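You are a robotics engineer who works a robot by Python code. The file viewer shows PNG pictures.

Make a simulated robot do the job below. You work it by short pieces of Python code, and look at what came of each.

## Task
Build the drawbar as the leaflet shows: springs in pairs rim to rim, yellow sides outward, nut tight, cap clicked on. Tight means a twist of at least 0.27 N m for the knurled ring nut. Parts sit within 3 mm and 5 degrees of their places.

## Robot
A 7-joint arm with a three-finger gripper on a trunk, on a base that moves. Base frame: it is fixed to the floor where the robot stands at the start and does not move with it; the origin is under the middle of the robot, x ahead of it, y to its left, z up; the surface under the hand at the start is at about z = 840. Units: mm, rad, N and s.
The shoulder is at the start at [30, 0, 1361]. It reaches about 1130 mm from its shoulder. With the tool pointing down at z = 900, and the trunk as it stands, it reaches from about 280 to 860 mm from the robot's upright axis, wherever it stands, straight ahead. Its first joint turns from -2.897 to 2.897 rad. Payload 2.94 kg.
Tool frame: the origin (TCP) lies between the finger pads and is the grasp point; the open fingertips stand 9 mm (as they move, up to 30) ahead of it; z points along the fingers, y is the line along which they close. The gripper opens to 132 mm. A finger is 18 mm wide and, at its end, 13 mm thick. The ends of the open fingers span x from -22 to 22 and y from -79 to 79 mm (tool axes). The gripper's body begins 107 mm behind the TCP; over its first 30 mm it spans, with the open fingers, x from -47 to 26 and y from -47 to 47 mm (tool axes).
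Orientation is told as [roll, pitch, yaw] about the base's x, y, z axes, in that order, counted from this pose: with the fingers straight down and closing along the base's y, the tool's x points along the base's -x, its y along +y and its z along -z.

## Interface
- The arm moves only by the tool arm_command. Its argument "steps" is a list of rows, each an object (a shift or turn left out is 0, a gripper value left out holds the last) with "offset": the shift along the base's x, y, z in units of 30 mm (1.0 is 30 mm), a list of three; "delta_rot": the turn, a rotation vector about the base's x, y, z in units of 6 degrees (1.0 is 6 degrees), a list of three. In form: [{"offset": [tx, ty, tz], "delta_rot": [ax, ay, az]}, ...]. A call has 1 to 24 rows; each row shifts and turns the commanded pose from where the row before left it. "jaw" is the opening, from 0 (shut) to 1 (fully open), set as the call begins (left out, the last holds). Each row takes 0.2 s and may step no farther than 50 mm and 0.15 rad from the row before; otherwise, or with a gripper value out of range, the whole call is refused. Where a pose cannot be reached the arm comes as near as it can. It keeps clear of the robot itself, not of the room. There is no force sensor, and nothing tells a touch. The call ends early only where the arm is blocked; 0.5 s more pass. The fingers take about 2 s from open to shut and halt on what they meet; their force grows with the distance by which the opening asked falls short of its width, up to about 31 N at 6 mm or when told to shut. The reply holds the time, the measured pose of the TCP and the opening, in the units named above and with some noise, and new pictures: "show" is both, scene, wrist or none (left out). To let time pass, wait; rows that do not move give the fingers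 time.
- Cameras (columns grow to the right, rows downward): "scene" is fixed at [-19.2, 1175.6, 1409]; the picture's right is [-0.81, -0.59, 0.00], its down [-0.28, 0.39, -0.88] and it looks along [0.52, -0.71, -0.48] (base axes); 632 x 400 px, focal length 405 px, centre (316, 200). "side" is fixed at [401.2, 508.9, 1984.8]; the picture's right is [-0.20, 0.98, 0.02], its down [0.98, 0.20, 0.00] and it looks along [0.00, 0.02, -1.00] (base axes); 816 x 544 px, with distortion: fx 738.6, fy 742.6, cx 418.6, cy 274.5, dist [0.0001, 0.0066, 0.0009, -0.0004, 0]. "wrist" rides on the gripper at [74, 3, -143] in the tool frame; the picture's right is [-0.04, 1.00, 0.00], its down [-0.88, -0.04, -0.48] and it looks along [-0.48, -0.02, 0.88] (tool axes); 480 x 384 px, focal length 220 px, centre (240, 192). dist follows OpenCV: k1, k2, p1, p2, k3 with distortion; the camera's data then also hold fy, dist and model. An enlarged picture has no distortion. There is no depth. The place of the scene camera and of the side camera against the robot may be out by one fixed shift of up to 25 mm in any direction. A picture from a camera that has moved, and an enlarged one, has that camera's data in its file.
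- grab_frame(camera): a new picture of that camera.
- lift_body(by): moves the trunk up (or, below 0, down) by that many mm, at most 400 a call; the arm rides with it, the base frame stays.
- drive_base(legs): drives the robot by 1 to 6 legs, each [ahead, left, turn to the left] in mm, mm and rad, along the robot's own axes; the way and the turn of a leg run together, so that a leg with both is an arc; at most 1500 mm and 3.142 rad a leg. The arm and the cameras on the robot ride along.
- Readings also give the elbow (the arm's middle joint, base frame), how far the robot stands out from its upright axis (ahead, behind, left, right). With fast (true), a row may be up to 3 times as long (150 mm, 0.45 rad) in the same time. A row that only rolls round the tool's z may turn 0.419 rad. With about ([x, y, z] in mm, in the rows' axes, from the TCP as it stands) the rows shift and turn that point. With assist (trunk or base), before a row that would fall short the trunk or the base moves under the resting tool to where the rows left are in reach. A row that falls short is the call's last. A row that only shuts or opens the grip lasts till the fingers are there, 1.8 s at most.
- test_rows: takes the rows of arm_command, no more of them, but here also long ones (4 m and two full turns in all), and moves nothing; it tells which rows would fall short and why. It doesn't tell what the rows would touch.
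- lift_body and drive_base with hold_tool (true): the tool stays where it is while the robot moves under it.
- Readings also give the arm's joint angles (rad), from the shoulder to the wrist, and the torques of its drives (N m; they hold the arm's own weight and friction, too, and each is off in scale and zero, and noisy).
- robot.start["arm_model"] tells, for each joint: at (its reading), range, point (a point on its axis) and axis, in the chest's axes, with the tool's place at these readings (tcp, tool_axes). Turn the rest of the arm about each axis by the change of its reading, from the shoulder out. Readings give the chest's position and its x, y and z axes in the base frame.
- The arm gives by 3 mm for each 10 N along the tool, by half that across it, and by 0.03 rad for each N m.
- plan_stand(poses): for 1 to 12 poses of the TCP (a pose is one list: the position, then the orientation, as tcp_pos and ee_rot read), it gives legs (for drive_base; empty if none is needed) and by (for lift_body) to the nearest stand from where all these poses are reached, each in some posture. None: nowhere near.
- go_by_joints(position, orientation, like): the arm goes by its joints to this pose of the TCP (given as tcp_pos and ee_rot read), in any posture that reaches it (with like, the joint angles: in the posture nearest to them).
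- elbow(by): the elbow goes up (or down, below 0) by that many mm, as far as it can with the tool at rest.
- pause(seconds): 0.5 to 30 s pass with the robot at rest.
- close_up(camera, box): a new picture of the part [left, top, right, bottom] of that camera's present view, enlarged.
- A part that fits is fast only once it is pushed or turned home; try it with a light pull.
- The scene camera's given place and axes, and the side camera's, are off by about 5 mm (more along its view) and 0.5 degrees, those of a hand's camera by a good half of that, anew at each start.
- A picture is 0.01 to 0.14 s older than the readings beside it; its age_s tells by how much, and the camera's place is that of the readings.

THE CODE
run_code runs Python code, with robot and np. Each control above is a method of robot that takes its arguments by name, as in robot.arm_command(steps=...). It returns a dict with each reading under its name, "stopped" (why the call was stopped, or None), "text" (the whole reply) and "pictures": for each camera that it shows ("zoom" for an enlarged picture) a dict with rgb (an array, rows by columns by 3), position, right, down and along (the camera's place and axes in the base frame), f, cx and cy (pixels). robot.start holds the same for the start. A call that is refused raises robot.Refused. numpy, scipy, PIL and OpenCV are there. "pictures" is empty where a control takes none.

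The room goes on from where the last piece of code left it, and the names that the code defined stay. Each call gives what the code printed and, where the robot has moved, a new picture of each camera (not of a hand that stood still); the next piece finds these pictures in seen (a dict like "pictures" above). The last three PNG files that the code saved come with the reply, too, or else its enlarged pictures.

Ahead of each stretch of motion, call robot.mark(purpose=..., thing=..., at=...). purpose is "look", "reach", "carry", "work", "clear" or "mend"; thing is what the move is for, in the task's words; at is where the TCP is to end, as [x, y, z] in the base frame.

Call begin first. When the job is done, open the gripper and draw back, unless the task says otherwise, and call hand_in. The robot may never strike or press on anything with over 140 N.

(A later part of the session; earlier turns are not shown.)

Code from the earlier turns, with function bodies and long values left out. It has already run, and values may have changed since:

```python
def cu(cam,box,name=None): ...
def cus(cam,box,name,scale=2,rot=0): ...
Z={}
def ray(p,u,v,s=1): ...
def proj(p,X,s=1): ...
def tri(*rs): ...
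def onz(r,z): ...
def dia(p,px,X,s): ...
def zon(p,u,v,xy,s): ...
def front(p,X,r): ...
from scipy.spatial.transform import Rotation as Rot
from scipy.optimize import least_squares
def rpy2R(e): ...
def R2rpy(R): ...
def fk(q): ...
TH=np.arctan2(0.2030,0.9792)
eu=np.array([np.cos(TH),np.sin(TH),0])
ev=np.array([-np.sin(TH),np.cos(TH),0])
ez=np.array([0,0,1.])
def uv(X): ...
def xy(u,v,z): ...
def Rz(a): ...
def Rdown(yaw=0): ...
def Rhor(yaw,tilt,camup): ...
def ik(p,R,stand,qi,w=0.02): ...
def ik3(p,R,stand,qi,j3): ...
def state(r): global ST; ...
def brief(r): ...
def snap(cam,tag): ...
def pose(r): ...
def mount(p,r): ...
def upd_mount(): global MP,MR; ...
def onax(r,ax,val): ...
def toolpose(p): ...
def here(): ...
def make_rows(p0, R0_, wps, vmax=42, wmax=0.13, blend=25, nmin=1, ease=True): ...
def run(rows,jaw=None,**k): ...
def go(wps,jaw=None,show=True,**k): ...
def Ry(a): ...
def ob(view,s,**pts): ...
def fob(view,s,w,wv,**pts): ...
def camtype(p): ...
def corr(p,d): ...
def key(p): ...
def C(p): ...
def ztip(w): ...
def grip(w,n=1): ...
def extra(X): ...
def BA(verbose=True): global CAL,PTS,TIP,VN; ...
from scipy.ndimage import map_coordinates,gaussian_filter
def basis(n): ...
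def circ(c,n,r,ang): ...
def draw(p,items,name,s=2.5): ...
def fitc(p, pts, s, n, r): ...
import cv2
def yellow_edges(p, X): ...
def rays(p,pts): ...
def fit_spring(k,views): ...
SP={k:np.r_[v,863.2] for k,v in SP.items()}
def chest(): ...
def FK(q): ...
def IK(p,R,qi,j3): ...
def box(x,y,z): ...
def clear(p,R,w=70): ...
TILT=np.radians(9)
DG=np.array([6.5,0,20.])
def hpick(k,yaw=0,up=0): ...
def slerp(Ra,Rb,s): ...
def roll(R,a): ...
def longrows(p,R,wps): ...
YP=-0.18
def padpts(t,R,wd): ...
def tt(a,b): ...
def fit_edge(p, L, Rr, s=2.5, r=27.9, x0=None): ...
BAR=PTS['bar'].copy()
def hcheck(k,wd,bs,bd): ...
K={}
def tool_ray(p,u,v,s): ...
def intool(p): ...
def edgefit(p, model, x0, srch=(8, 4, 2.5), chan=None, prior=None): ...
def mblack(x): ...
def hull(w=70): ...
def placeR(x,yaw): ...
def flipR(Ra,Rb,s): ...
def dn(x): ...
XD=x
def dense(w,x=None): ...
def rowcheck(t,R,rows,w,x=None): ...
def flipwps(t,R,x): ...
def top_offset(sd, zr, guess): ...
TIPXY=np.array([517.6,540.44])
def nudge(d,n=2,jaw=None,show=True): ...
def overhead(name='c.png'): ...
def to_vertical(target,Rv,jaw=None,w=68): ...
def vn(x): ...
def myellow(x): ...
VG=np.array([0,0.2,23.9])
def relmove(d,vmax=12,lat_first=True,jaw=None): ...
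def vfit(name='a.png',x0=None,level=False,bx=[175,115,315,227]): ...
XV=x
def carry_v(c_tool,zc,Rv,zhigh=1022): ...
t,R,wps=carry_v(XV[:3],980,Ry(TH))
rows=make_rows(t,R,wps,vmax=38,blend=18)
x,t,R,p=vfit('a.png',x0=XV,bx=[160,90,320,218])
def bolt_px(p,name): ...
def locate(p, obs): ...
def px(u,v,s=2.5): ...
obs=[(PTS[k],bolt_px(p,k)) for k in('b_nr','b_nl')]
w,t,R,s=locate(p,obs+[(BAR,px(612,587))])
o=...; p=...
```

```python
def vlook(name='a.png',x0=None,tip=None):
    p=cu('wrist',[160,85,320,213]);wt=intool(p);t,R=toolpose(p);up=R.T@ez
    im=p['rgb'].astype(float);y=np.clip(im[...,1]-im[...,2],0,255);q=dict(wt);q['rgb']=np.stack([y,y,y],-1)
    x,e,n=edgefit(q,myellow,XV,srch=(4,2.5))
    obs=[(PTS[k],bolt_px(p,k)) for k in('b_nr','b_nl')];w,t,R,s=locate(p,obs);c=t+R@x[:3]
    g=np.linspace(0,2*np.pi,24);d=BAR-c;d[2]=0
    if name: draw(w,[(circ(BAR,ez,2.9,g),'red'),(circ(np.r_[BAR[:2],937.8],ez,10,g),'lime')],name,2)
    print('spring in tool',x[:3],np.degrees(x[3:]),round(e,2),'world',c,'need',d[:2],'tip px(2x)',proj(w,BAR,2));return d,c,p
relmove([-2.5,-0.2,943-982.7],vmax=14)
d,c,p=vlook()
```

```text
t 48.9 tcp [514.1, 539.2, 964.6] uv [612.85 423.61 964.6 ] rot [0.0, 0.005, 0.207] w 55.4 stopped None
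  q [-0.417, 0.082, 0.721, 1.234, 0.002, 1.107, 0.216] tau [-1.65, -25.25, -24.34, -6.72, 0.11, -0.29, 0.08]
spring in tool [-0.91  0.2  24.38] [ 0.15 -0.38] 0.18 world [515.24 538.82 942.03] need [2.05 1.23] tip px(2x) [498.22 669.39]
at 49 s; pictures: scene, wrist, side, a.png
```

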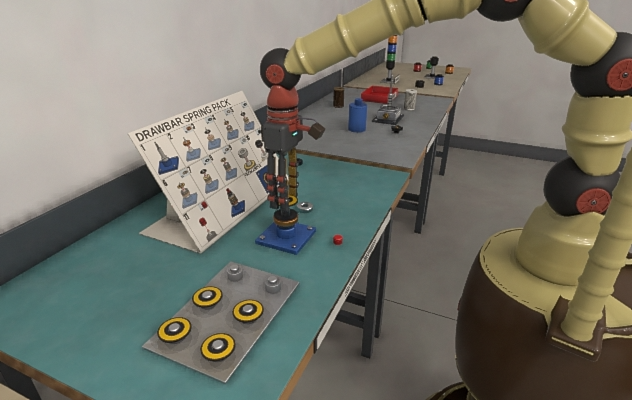

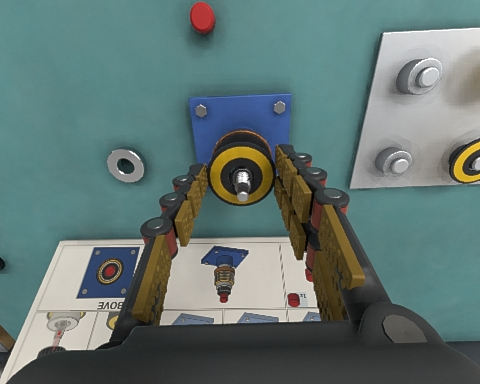

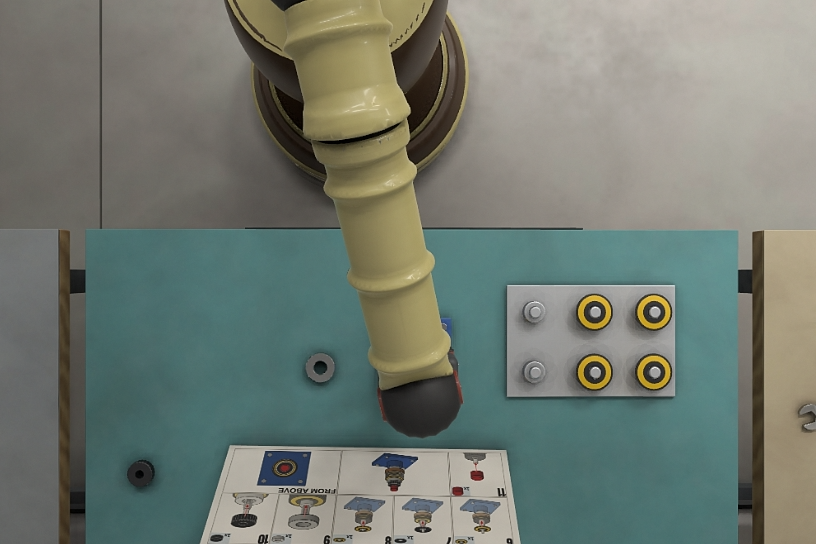

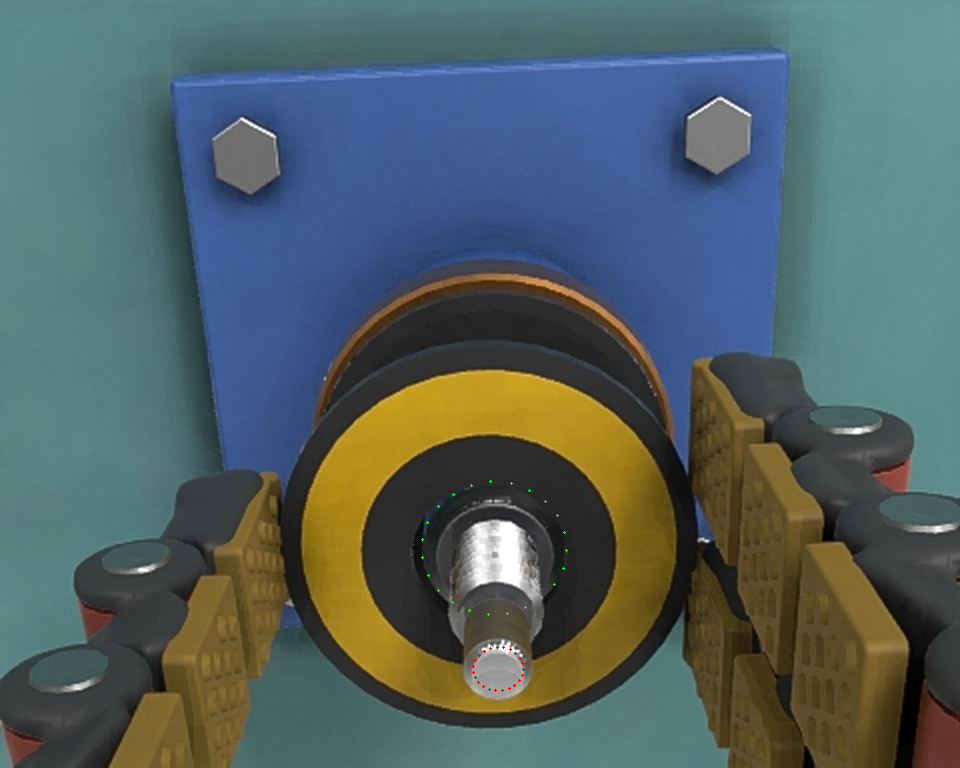

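```python
nudge([2.2,1.2,0],2)
d,c,p=vlook()
```

```text
t 49.5 tcp [517.9, 539.4, 965.2] uv [616.61 423.04 965.2 ] rot [0.0, 0.005, 0.207] w 55.4 stopped None
  q [-0.417, 0.089, 0.719, 1.229, 0.002, 1.108, 0.216] tau [-1.83, -24.65, -24.54, -7.0, 0.07, -0.2, 0.19]
spring in tool [-0.9   0.2  24.35] [ 0.1  -0.41] 0.19 world [517.64 539.2  941.85] need [-0.36  0.86] tip px(2x) [498.55 651.68]
at 50 s; pictures: scene, wrist, side, a.png
```

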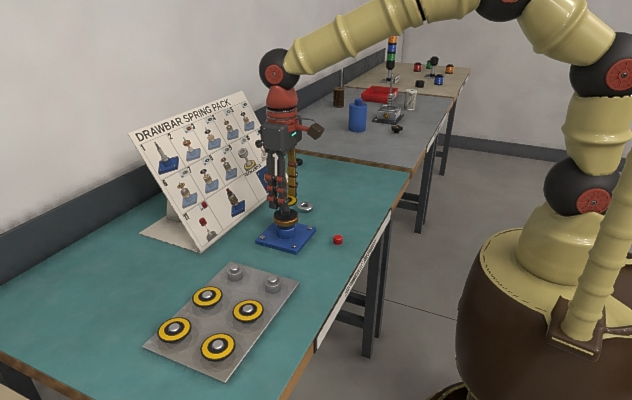

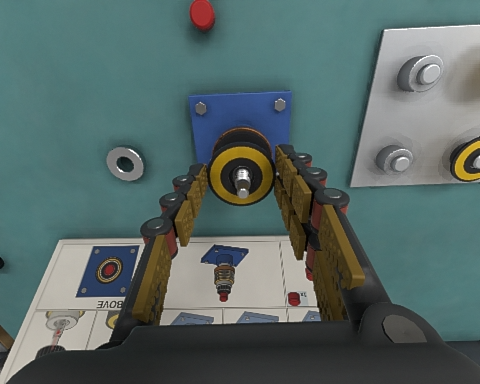

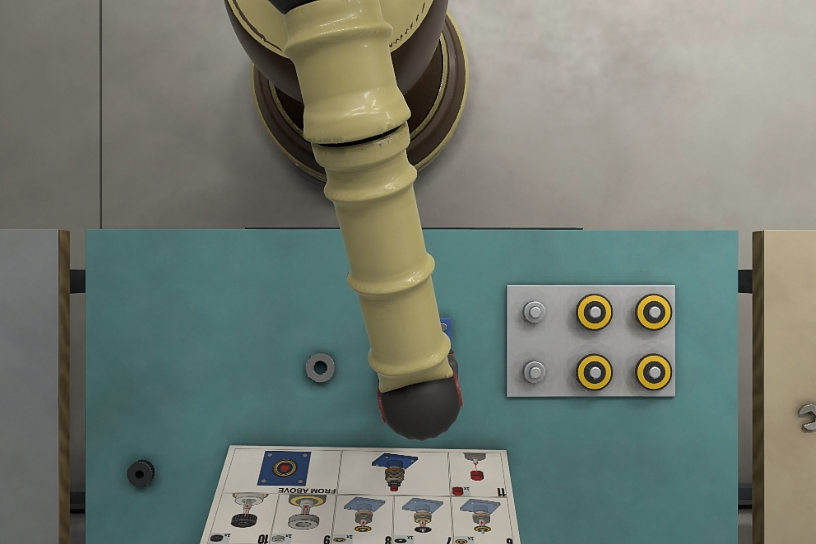

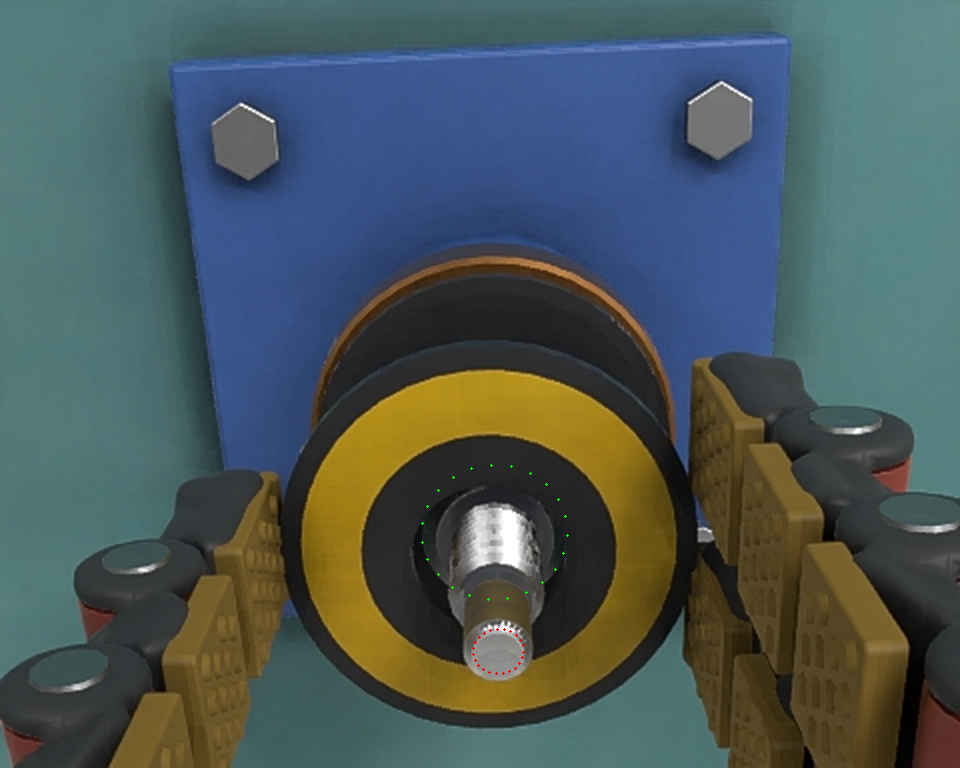

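```python
def slide(d,dz,slow=3):
    rows=[[d[0],d[1],-1.0]]+[[0,0,-2.5]]*slow
    rem=dz+1.0+2.5*slow;n=max(int(np.ceil(-rem/7)),1)
    if rem<-0.1: rows+=[[0,0,rem/n]]*n
    r=run([{'offset':(np.array(o)/30).tolist()} for o in rows]);brief(r);return r
slide([-0.1,0.9],912.5-c[2])
d,c,p=vlook()
cus('scene',[255,190,325,250],'b.png',1.5);
```

```text
t 51.4 tcp [516.9, 539.9, 935.2] uv [615.74 423.73 935.2 ] rot [-0.002, 0.005, 0.207] w 55.4 stopped None
  q [-0.419, 0.103, 0.745, 1.243, 0.0, 1.052, 0.218] tau [-2.09, -24.91, -24.39, -6.74, 0.5, -0.07, -0.02]
spring in tool [-0.92  0.2  24.44] [ 0.19 -0.35] 0.16 world [516.87 540.33 911.89] need [ 0.42 -0.28] tip px(2x) [489.08 808.41]
at 51 s; pictures: scene, wrist, side, a.png, b.png
```

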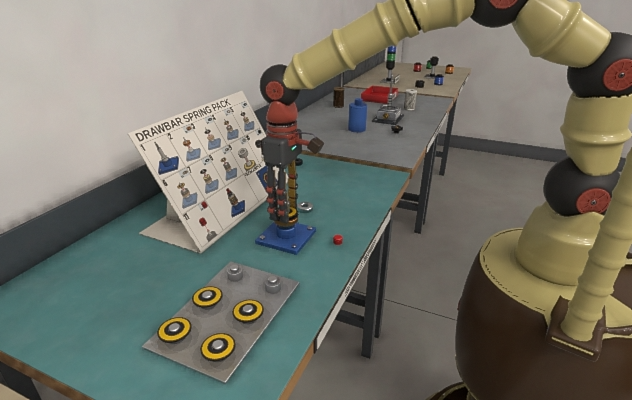

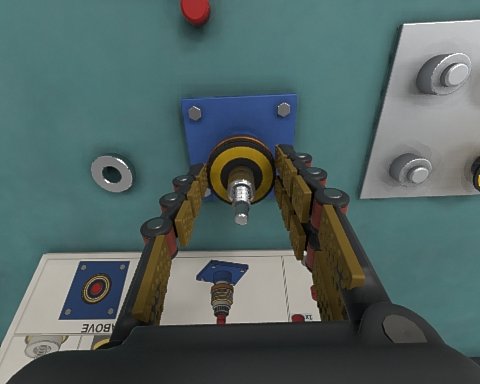

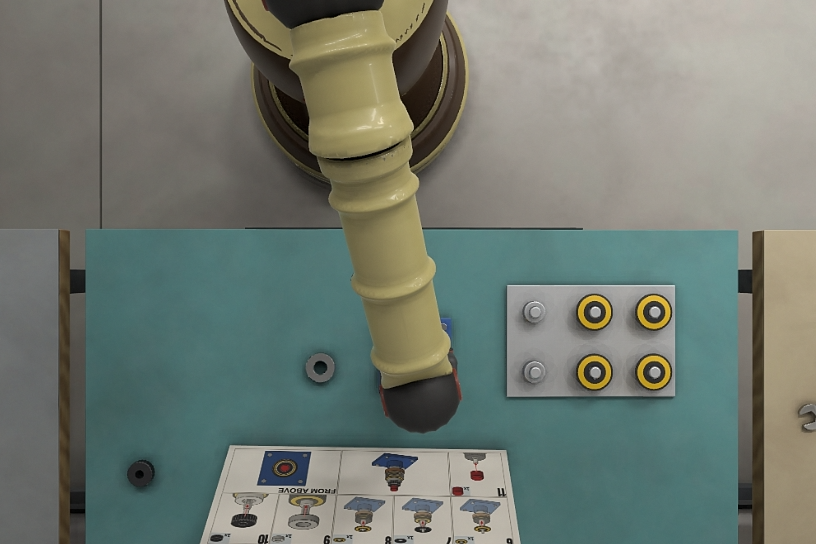

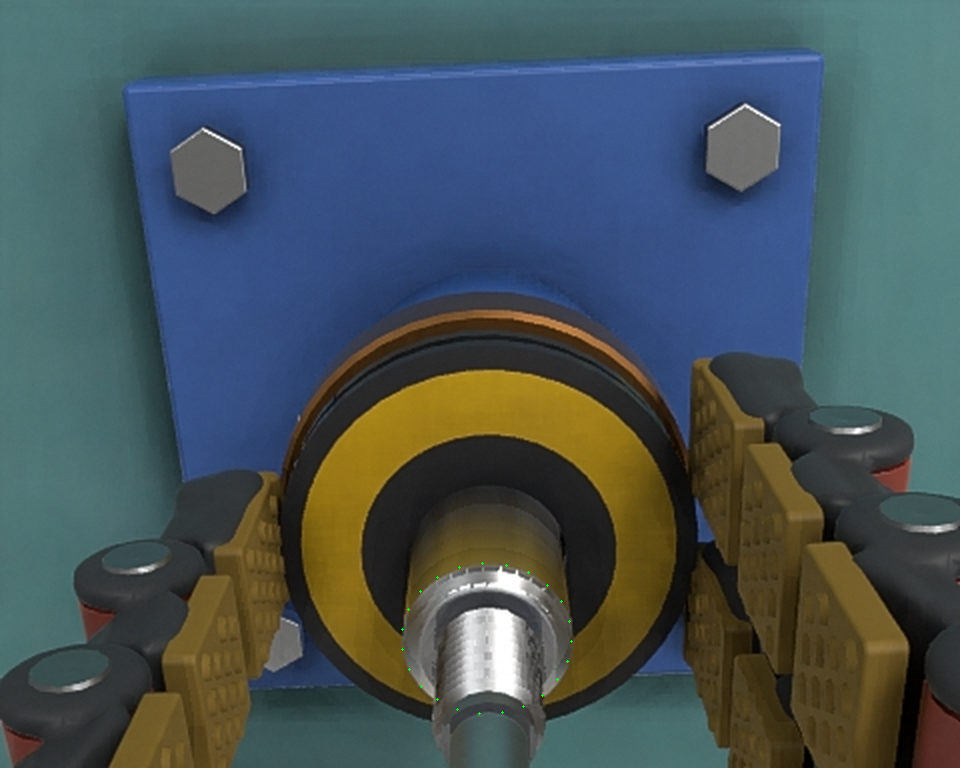

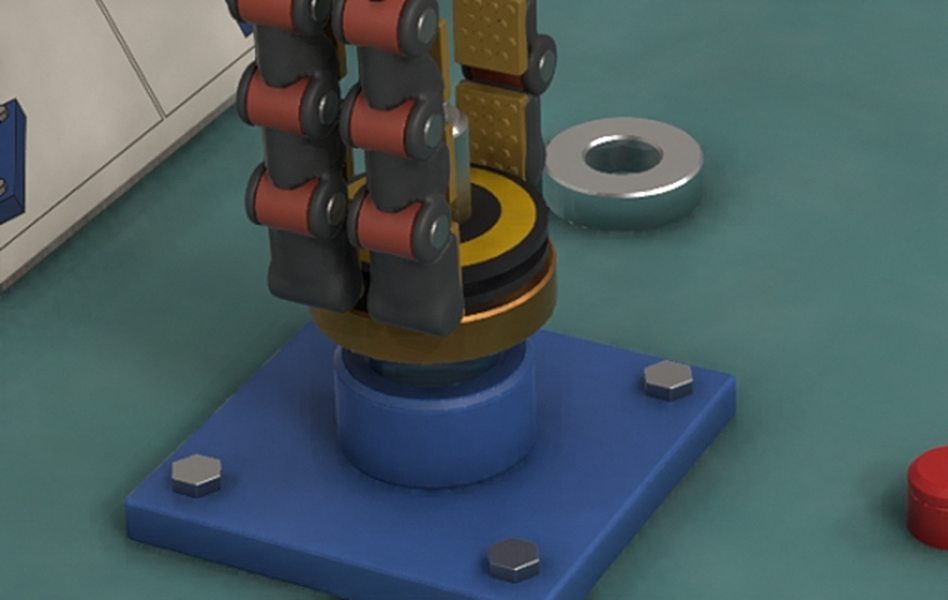

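```python
def to_horizontal(k):
    p1,R1=hpick(k,YP,0);t,R=here()
    mid=xy(588,t@ev+0.5*(p1@ev-t@ev),1018)
    wps=[(np.r_[t[:2],1012],R),(mid,slerp(R,R1,0.42)),(p1+[0,0,85],R1),(p1+[0,0,32],R1)]
    rows=make_rows(t,R,wps,wmax=0.115,blend=12);o=rowcheck(t,R,rows,68)
    assert o[:,1].min()>12 and o[:,0].min()>20 and len(rows)<=24
    return wps,p1
def hfit(k,name='a.png'):
    p=cu('wrist',[170,90,330,218]);w=C(p);t,R=toolpose(p)
    a=(SP[k]-w['position']);a[2]=0;D=np.linalg.norm(a);a/=D;b=np.cross(ez,a)
    def m(c):
        def arc(h,a0,a1,N):
            g=np.radians(np.linspace(a0,a1,N));return c+h*ez+27.9*(np.outer(np.cos(g),a)+np.outer(np.sin(g),b))
        g=np.pi/2+np.arcsin(27.9/D)
        return [arc(1.2,110,250,30)]+[c+27.9*(np.cos(g)*a+s*np.sin(g)*b)+np.outer(np.linspace(-.6,.6,8),ez) for s in(1,-1)]
    # coarse search on darkness
    im=gaussian_filter(p['rgb'].astype(float).sum(2),0.7);best=None
    for dz in np.arange(-4,4.1,.5):
        for db in np.arange(-4,4.1,.5):
            c=SP[k]+dz*ez+db*b;P=m(c)[0]
            f=lambda Q:map_coordinates(im,proj(w,Q)[:,::-1].T,order=1).mean()
            E=np.array([c+s*27*b for s in(1,-1)]);O=np.array([c+s*30*b for s in(1,-1)])
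            sc_=f(P-[0,0,.5])+f(P-[0,0,1.9])-f(P+[0,0,.8])+0.3*(f(E)-f(O))
            if best is None or sc_<best[0]: best=(sc_,c)
    c,e,n=edgefit(w,m,best[1],srch=(4,2.5));draw(w,[(P,'lime') for P in m(c)],name,2)
    ct=R.T@(c-t);print('rim',c,c-SP[k],'tool',ct,round(e,2),n);return ct,t,R
robot.mark(purpose='clear',thing='spring',at=[517,540,1010])
grip(68)
wps,p1=to_horizontal('nm')
robot.mark(purpose='reach',thing='spring',at=p1.tolist())
go(wps,wmax=0.115,blend=12)
ct,t,R=hfit('nm')
cus('scene',[255,180,325,245],'b.png',1.5);
```

```text
t 52.1 tcp [517.6, 540.3, 934.8] uv [616.5  423.98 934.8 ] rot [-0.002, 0.007, 0.207] w 68.4 stopped None
  q [-0.421, 0.106, 0.744, 1.239, 0.0, 1.054, 0.22] tau [-0.79, -25.4, -24.68, -7.03, 0.08, -0.2, 0.1]
rows 18 min table 26.0 min bar 12.6 at 3 max rot 0.10826002813484395
t 56.1 tcp [378.3, 790.9, 904.7] uv [530.97 697.64 904.7 ] rot [0.01, -1.419, 0.015] w 68.4 stopped None
  q [-1.279, -0.026, 1.497, 1.004, -1.724, 1.262, 2.48] tau [-1.4, -21.67, -24.49, -5.98, -1.61, 1.5, 0.18]
  err [-2.6  -0.47  0.56] [ 0.11 -0.27  0.  ]
rim [412.33 792.38 866.23] [13.49  1.17  1.63] tool [34.72  1.17 40.6 ] 0.16 29
at 56 s; pictures: scene, wrist, side, a.png, b.png
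```

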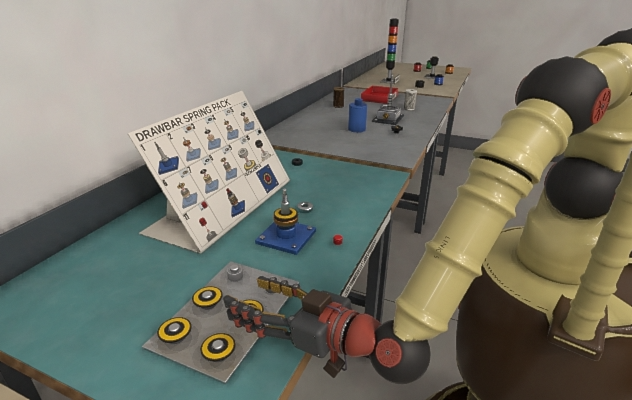

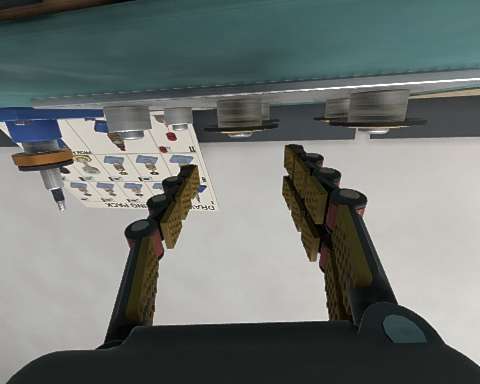

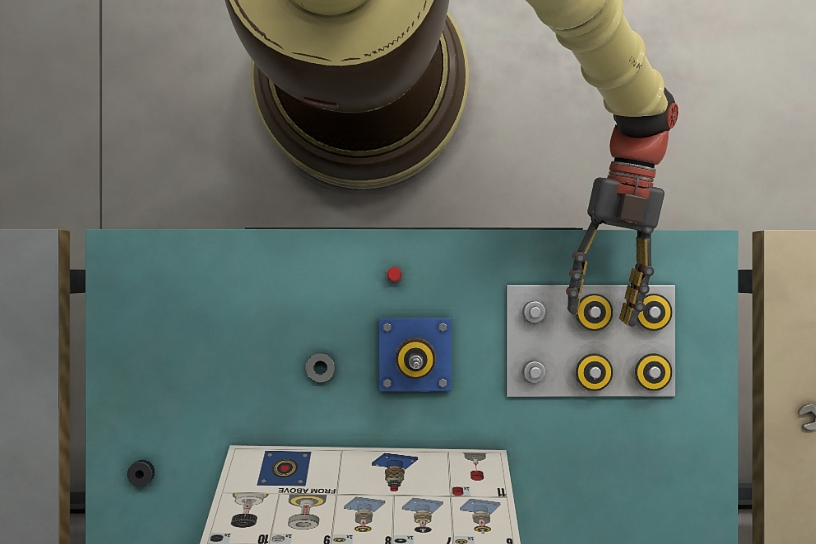

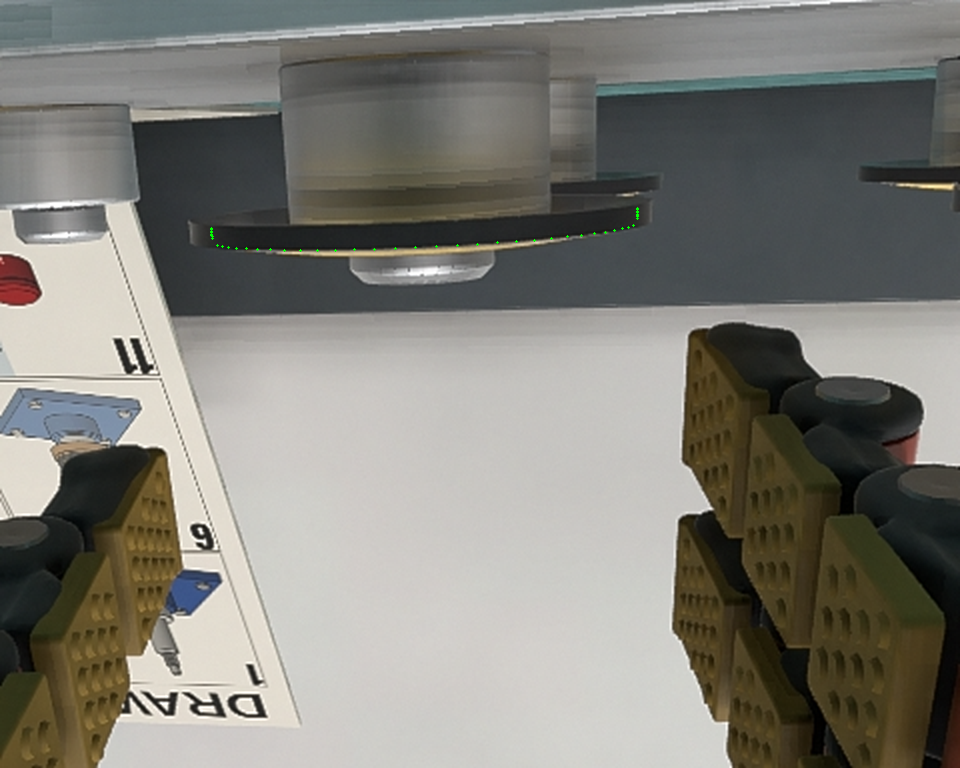

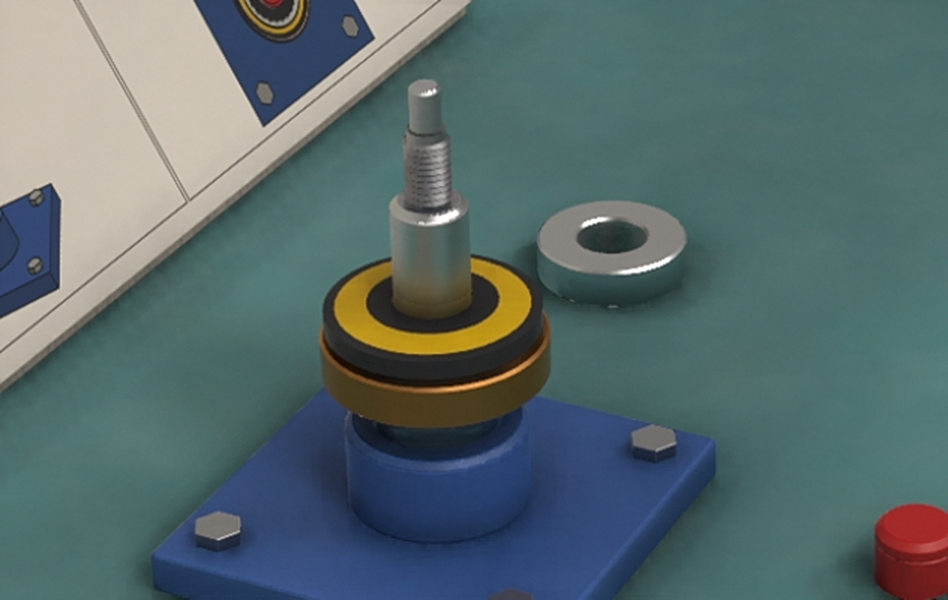

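```python
def hman(k,L,Rr,s=2):
    p=cu('wrist',[170,90,330,218]);w=C(p);t,R=toolpose(p)
    c,dz=fit_edge(w,L,Rr,s);ct=R.T@(c-t);print('rim',c,c-SP[k],round(dz,2),'tool',ct);return ct,t,R
ct,t,R=hman('nm',(189,232.5),(653,210))
d=R@(ct-DG);print(d)
assert abs(d[:2]).max()<6 and -37<d[2]<-27
relmove(d)
def fixed_views(k,wd):
    u=proj(C(robot.start['pictures']['scene']),SP[k]);v=proj(C(robot.start['pictures']['side']),SP[k])
    sc=C(cu('scene',[int(u[0]-38),int(u[1]-29),int(u[0]+52),int(u[1]+31)]));sd=C(cu('side',[int(v[0]-45),int(v[1]-52),int(v[0]+75),int(v[1]+33)]))
    R=Rhor(YP,TILT,False);t=SP[k]-R@DG
    kn=np.array([t+R@q for q in([-22.4,wd/2+12.9,ztip(wd)-27.8],[-22.4,wd/2+13.5,ztip(wd)-53.8],[-9.5,-wd/2-12.9,ztip(wd)-27.8],[-9.5,-wd/2-13.5,ztip(wd)-53.8])])
    draw(sc,[(padpts(t,R,wd),'cyan'),(kn,'red')],'a.png',1.6);draw(sd,[(padpts(t,R,wd),'cyan'),(kn,'red')],'b.png',1.2);return sc,sd
sc,sd=fixed_views('nm',68.4)
```

```text
rim [397.73 791.67 865.08] [-1.11  0.46  0.48] 0.08 tool [38.07  0.81 26.33]
[  1.44   0.91 -32.16]
t 57.2 tcp [380.5, 790.3, 873.8] uv [533.01 696.61 873.8 ] rot [0.01, -1.417, 0.015] w 68.4 stopped None
  q [-1.276, 0.044, 1.51, 0.962, -1.738, 1.264, 2.522] tau [-1.57, -23.79, -23.74, -5.32, -1.57, 1.57, 0.19]
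at 57 s; pictures: scene, wrist, side, a.png, b.png
```

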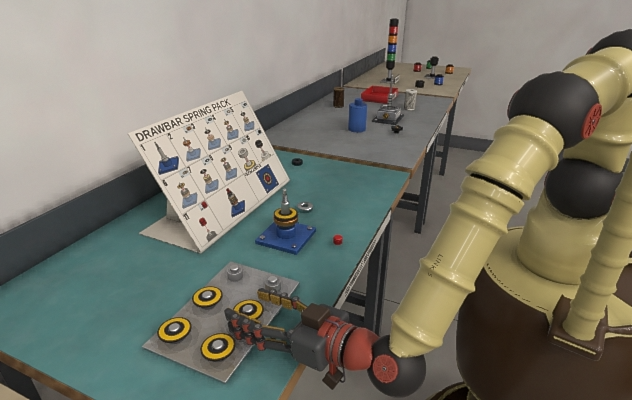

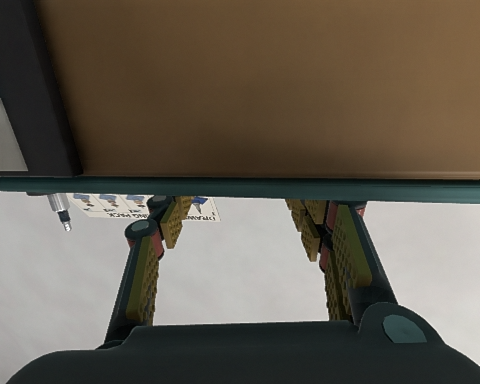

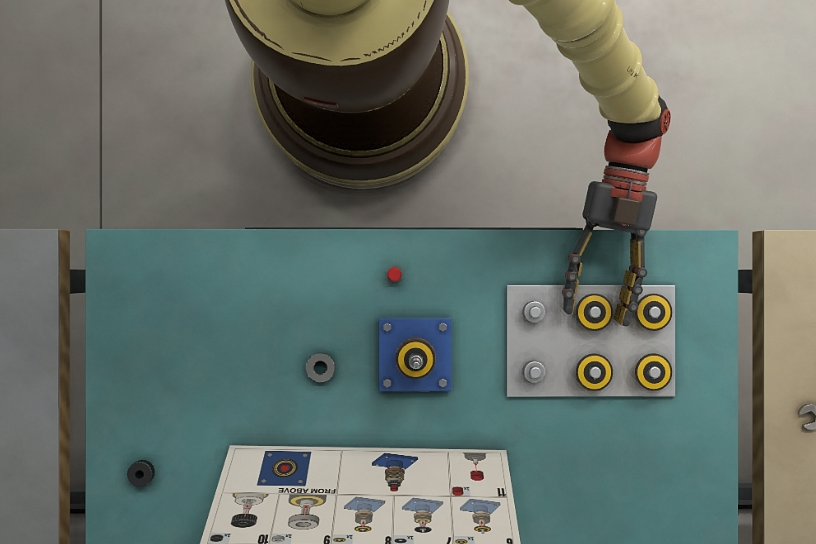

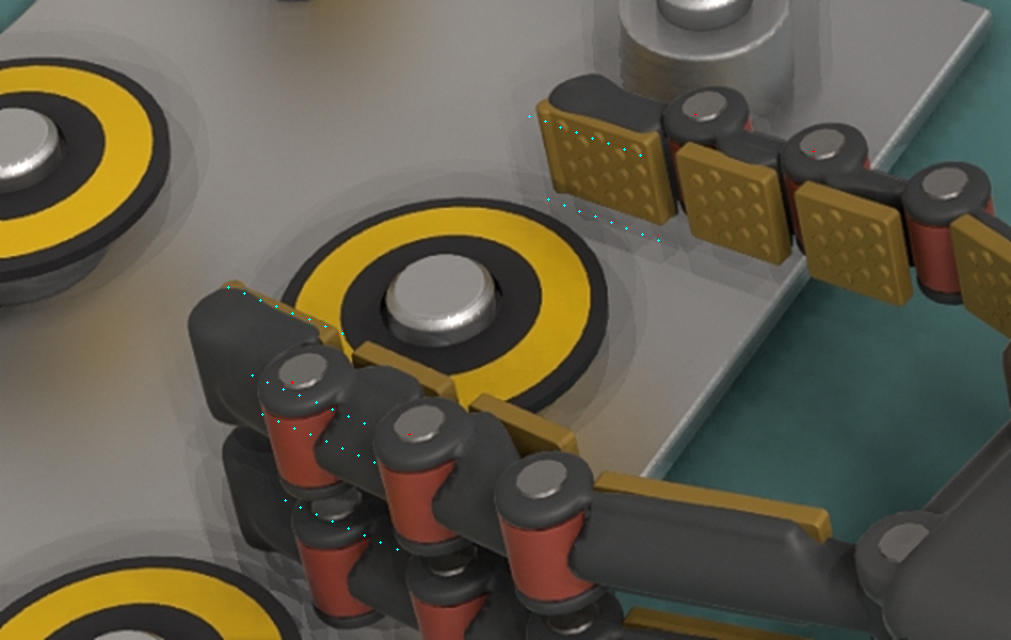

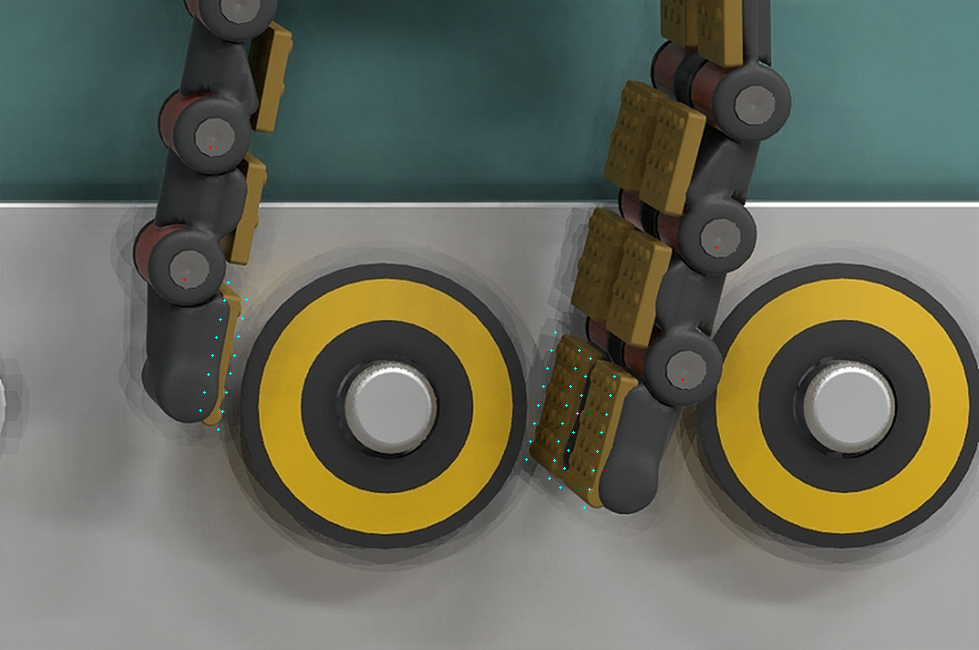

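```python
SPF={k:fit_spring(k,v)[0] for k,v in {'nr':['sc_tray','sd_tray'],'nm':['sc_tray','sd_tray'],'nl':['sc_tray','sd_tray']}.items()}
KREF={n:K[n]-SPF['nr'][:3] for n in K}
def knuckles(k,kn,s1=1.6,s2=1.2):
    D=[]
    for n,a,b in kn:
        X,e=tri(ray(sc,*a,s1),ray(sd,*b,s2));D.append(X-SPF[k][:3]-KREF[n]);print(n,D[-1],np.round(e[0],2))
    d=np.mean(D,0);R=Rhor(YP,TILT,False);print('hand off by',d,'expected rim in tool',np.array([6.32,-0.07,19.17])-R.T@d);return d
d=knuckles('nm',[('kB1',(303,370),(686,370)),('kB2',(419,424),(720,238)),('kT1',(704,106),(188,269)),('kT2',(821,143),(214,137))])
```

```text
kB1 [-1.82 -0.77  3.58] 0.04
kB2 [-1.75 -0.63  3.44] 0.01
kT1 [-1.87 -1.16  2.8 ] 0.08
kT2 [-1.83 -0.82  3.22] 0.14
hand off by [-1.82 -0.85  3.26] expected rim in tool [ 9.25  0.73 21.5 ]
at 57 s; pictures: none, as the robot has not moved
```

```python
nudge([1.6,0.8,-3.1],2)
sc,sd=fixed_views('nm',68.4)
def cap_px(p,X,rad=3.9):
    # centre of a knuckle's grey cap near the projection of X
    def m(y): return [circ(X+[y[0],y[1],0],Rhor(YP,TILT,False)[:,0],rad,np.linspace(0,2*np.pi,36,endpoint=False))]
    im=gaussian_filter(p['rgb'].astype(float).sum(2),1);best=None
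    for a in np.arange(-6,6.1,.5):
        for b in np.arange(-6,6.1,.5):
            c=X+[a,b,0];g=np.linspace(0,2*np.pi,16,endpoint=False)
            f=lambda r:np.median(map_coordinates(im,proj(p,circ(c,ez,r,g))[:,::-1].T,order=1))
            f2=lambda r:np.mean(np.clip(map_coordinates(im,proj(p,circ(c,ez,r,g))[:,::-1].T,order=1),0,330))
            s=f2(3)-f2(5.3)
            if best is None or s>best[0]: best=(s,[a,b])
    y,e,n=edgefit(p,m,best[1],srch=(4,2.5));return proj(p,X+[y[0],y[1],0])
def autokn(k):
    kn=[(n,cap_px(sc,SPF[k][:3]+KREF[n]),cap_px(sd,SPF[k][:3]+KREF[n])) for n in('kB1','kB2','kT1','kT2')]
    print([(np.round((a+.5)*1.6),np.round((b+.5)*1.2)) for n,a,b in kn]);return knuckles(k,kn,1,1)
d=autokn('nm')
```

```text
t 58.1 tcp [380.3, 792.3, 872.6] uv [533.22 698.6  872.6 ] rot [0.023, -1.418, 0.001] w 68.4 stopped None
  q [-1.274, 0.052, 1.51, 0.953, -1.742, 1.264, 2.525] tau [-0.44, -22.42, -21.68, -4.24, -1.01, 1.25, 0.16]
[(array([294., 389.]), array([686., 375.])), (array([410., 442.]), array([720., 243.])), (array([695., 124.]), array([191., 275.])), (array([813., 162.]), array([215., 145.]))]
kB1 [-0.95  0.52  0.11] 0.16
kB2 [-0.96  0.62  0.28] 0.18
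kT1 [-1.01  0.39 -0.48] 0.17
kT2 [-0.66  0.44 -0.58] 0.04
hand off by [-0.9   0.49 -0.17] expected rim in tool [ 6.02 -0.59 20.02]
at 58 s; pictures: scene, wrist, side, a.png, b.png
```

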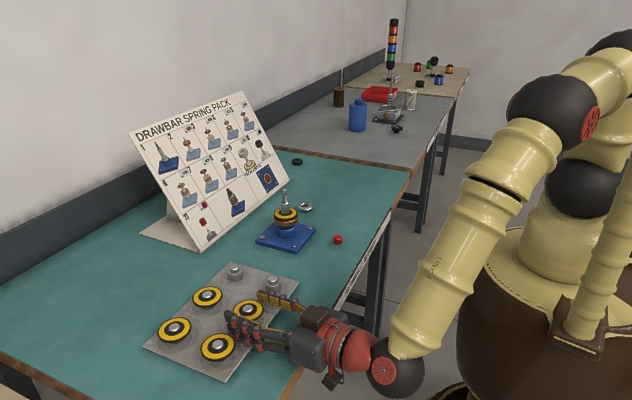

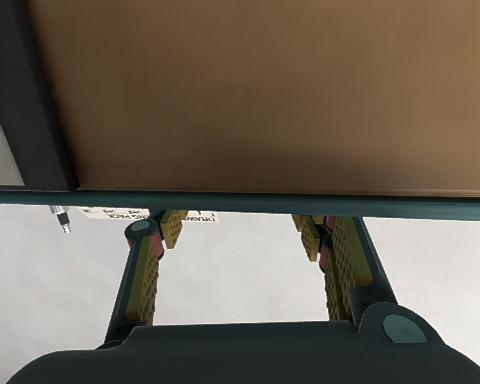

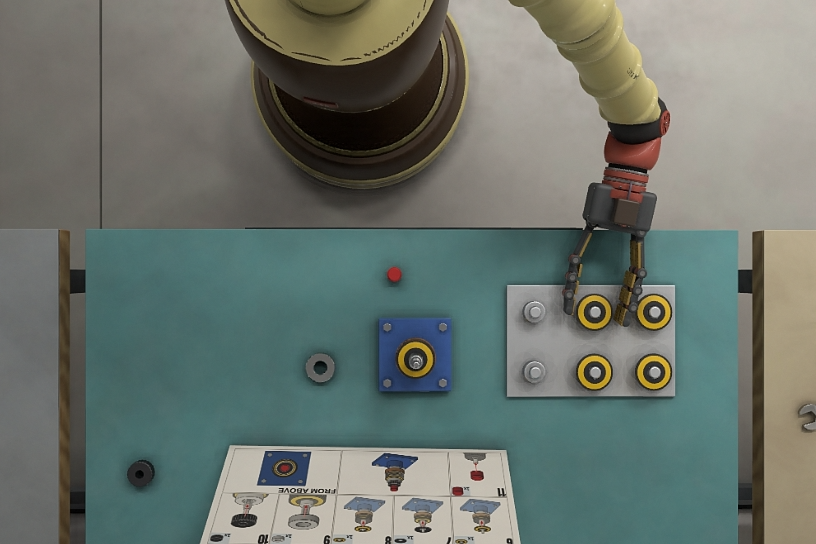

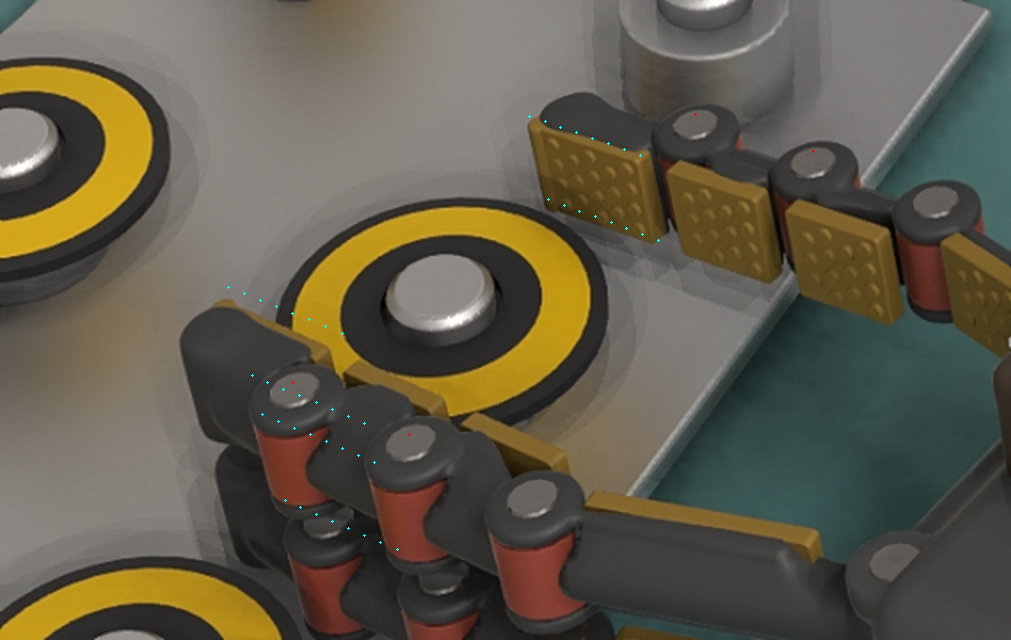

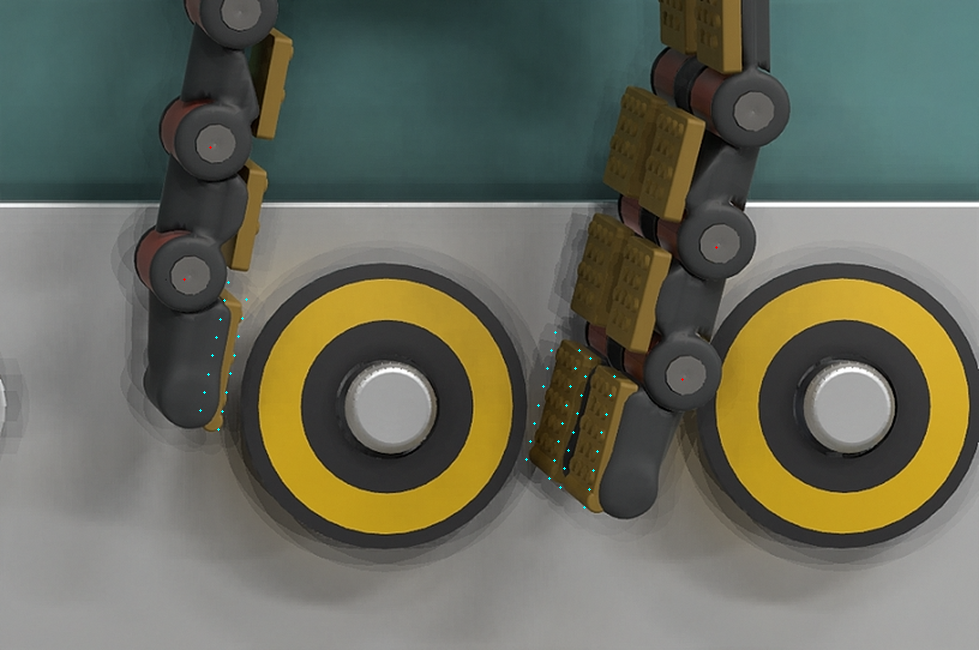

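```python
grip(52)
assert 54<ST['gripper_width']<57
robot.mark(purpose='carry',thing='spring',at=[500,545,930])
relmove([0,0,60],vmax=22,lat_first=False)
def bfit(name='a.png'):
    p=cu('wrist',[180,115,310,219]);wt=intool(p)
    x,e,n=edgefit(wt,mblack,XD);draw(wt,[(P,'lime') for P in mblack(x)],name,2);print('disc',x[:3],np.degrees(x[3:]),round(e,2),n);return x
x=bfit()
```

```text
t 59.0 tcp [380.8, 792.3, 872.8] uv [533.71 698.5  872.8 ] rot [0.04, -1.417, -0.014] w 55.3 stopped None
  q [-1.272, 0.051, 1.511, 0.953, -1.744, 1.26, 2.529] tau [-0.91, -20.72, -20.59, -4.33, -0.74, 1.17, 0.25]
t 60.3 tcp [380.8, 791.5, 929.3] uv [533.54 697.72 929.3 ] rot [0.03, -1.415, -0.003] w 55.3 stopped None
  q [-1.272, -0.075, 1.48, 1.031, -1.716, 1.248, 2.445] tau [-1.74, -22.28, -24.88, -5.48, -1.76, 1.7, 0.2]
disc [ 5.59 -0.07 20.09] [ 8.45 -1.14] 0.1 103
at 60 s; pictures: scene, wrist, side, a.png
```

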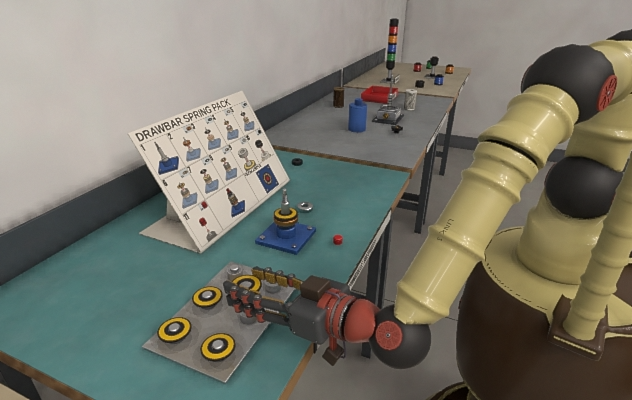

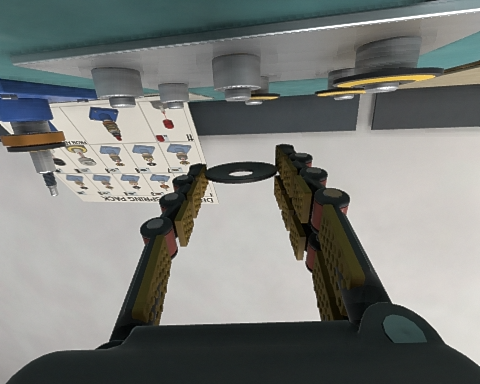

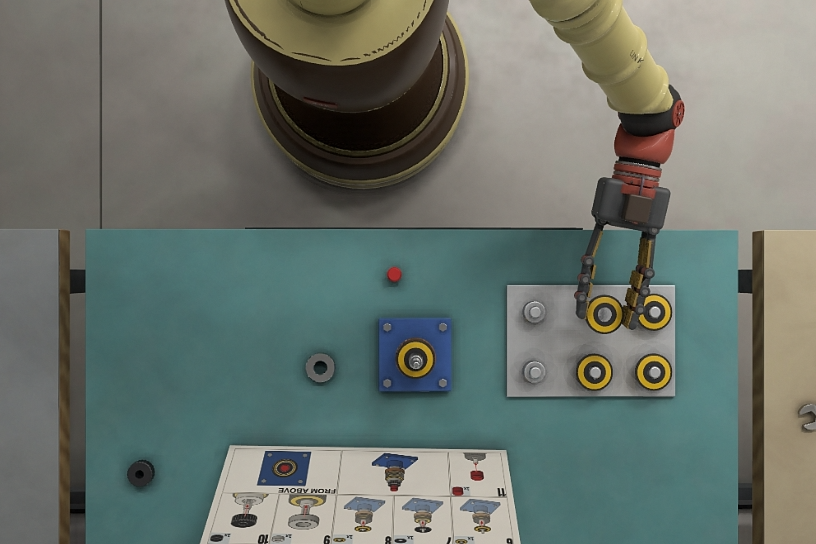

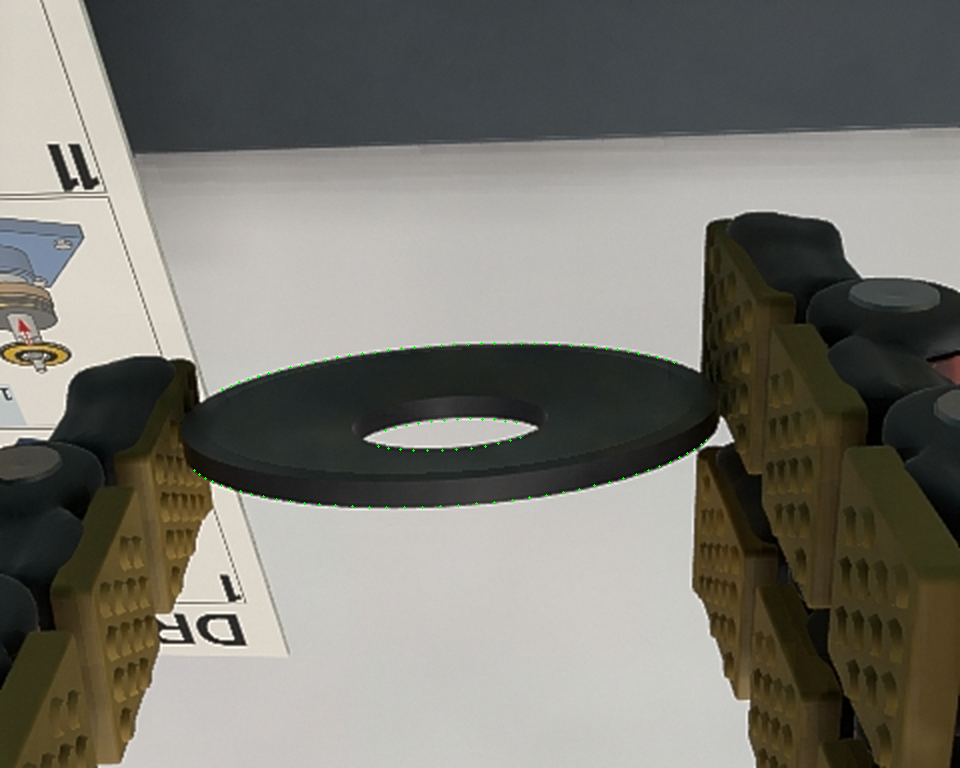

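```python
XD=x;KROLL=0.008
def placeR(x,yaw):
    n=dn(np.r_[x[:4],KROLL]);Rn=Rhor(yaw,-x[3],True);v=np.cross(Rn@n,ez)
    return Rot.from_rotvec(v).as_matrix()@Rn
def do_flip(zstop):
    t,R=here();wps=flipwps(t,R,XD)
    rows=make_rows(t,R,wps,wmax=0.147,vmax=46);o=rowcheck(t,R,rows,56,XD)
    assert o[:,1].min()>8 and o[:,0].min()>25 and len(rows)<=24
    go(wps,wmax=0.147,vmax=46)
    d,c=overhead()
    assert abs(d).max()<4
    relmove([d[0],d[1],zstop-c[2]],vmax=14)
    return overhead()
def hlook(name='a.png'):
    p=cu('wrist',[180,110,320,260]);wt=intool(p);x,e,n=edgefit(wt,mblack,XD,srch=(4,2.5));print('disc',x[:3],np.degrees(x[3:]),round(e,2),n)
    w=C(p);t,R=toolpose(p);c=t+R@x[:3]
    g=np.linspace(0,2*np.pi,30)
    draw(w,[(circ(BAR,ez,2.9,g),'red'),(circ(np.r_[BAR[:2],937.8],ez,10,g),'red')],name,2.5);return w,c
d,c=do_flip(946)
w,c=hlook();print(c)
```

```text
rows 24 min table 37.0 min bar 12.8 at 23 max rot 0.1409485323097837
t 65.6 tcp [499.6, 542.6, 980.2] uv [599.34 429.89 980.2 ] rot [3.056, 1.429, -0.234] w 55.3 stopped None
  q [-0.82, 0.026, 1.098, 1.705, -2.183, 1.536, -0.265] tau [-2.3, -20.5, -20.41, -3.02, -0.57, 2.04, 0.12]
  err [0.5  0.77 0.31] [-0.16  0.29 -0.26]
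rim [517.82 540.76 988.22] fit [517.93 540.29  28.01] 0.14 59 need [-0.33  0.15]
t 66.9 tcp [499.7, 542.5, 938.2] uv [599.42 429.77 938.2 ] rot [3.071, 1.428, -0.218] w 55.3 stopped None
  q [-0.819, 0.119, 1.14, 1.641, -2.185, 1.576, -0.206] tau [-1.69, -21.86, -19.97, -2.23, -0.58, 2.16, 0.02]
rim [516.96 539.72 945.41] fit [517.2  539.96  28.1 ] 0.18 59 need [0.4  0.48]
disc [ 5.14 -0.13 21.08] [ 8.25 -1.11] 0.19 92
[517.99 539.63 945.09]
at 67 s; pictures: scene, wrist, side, c.png, a.png
```

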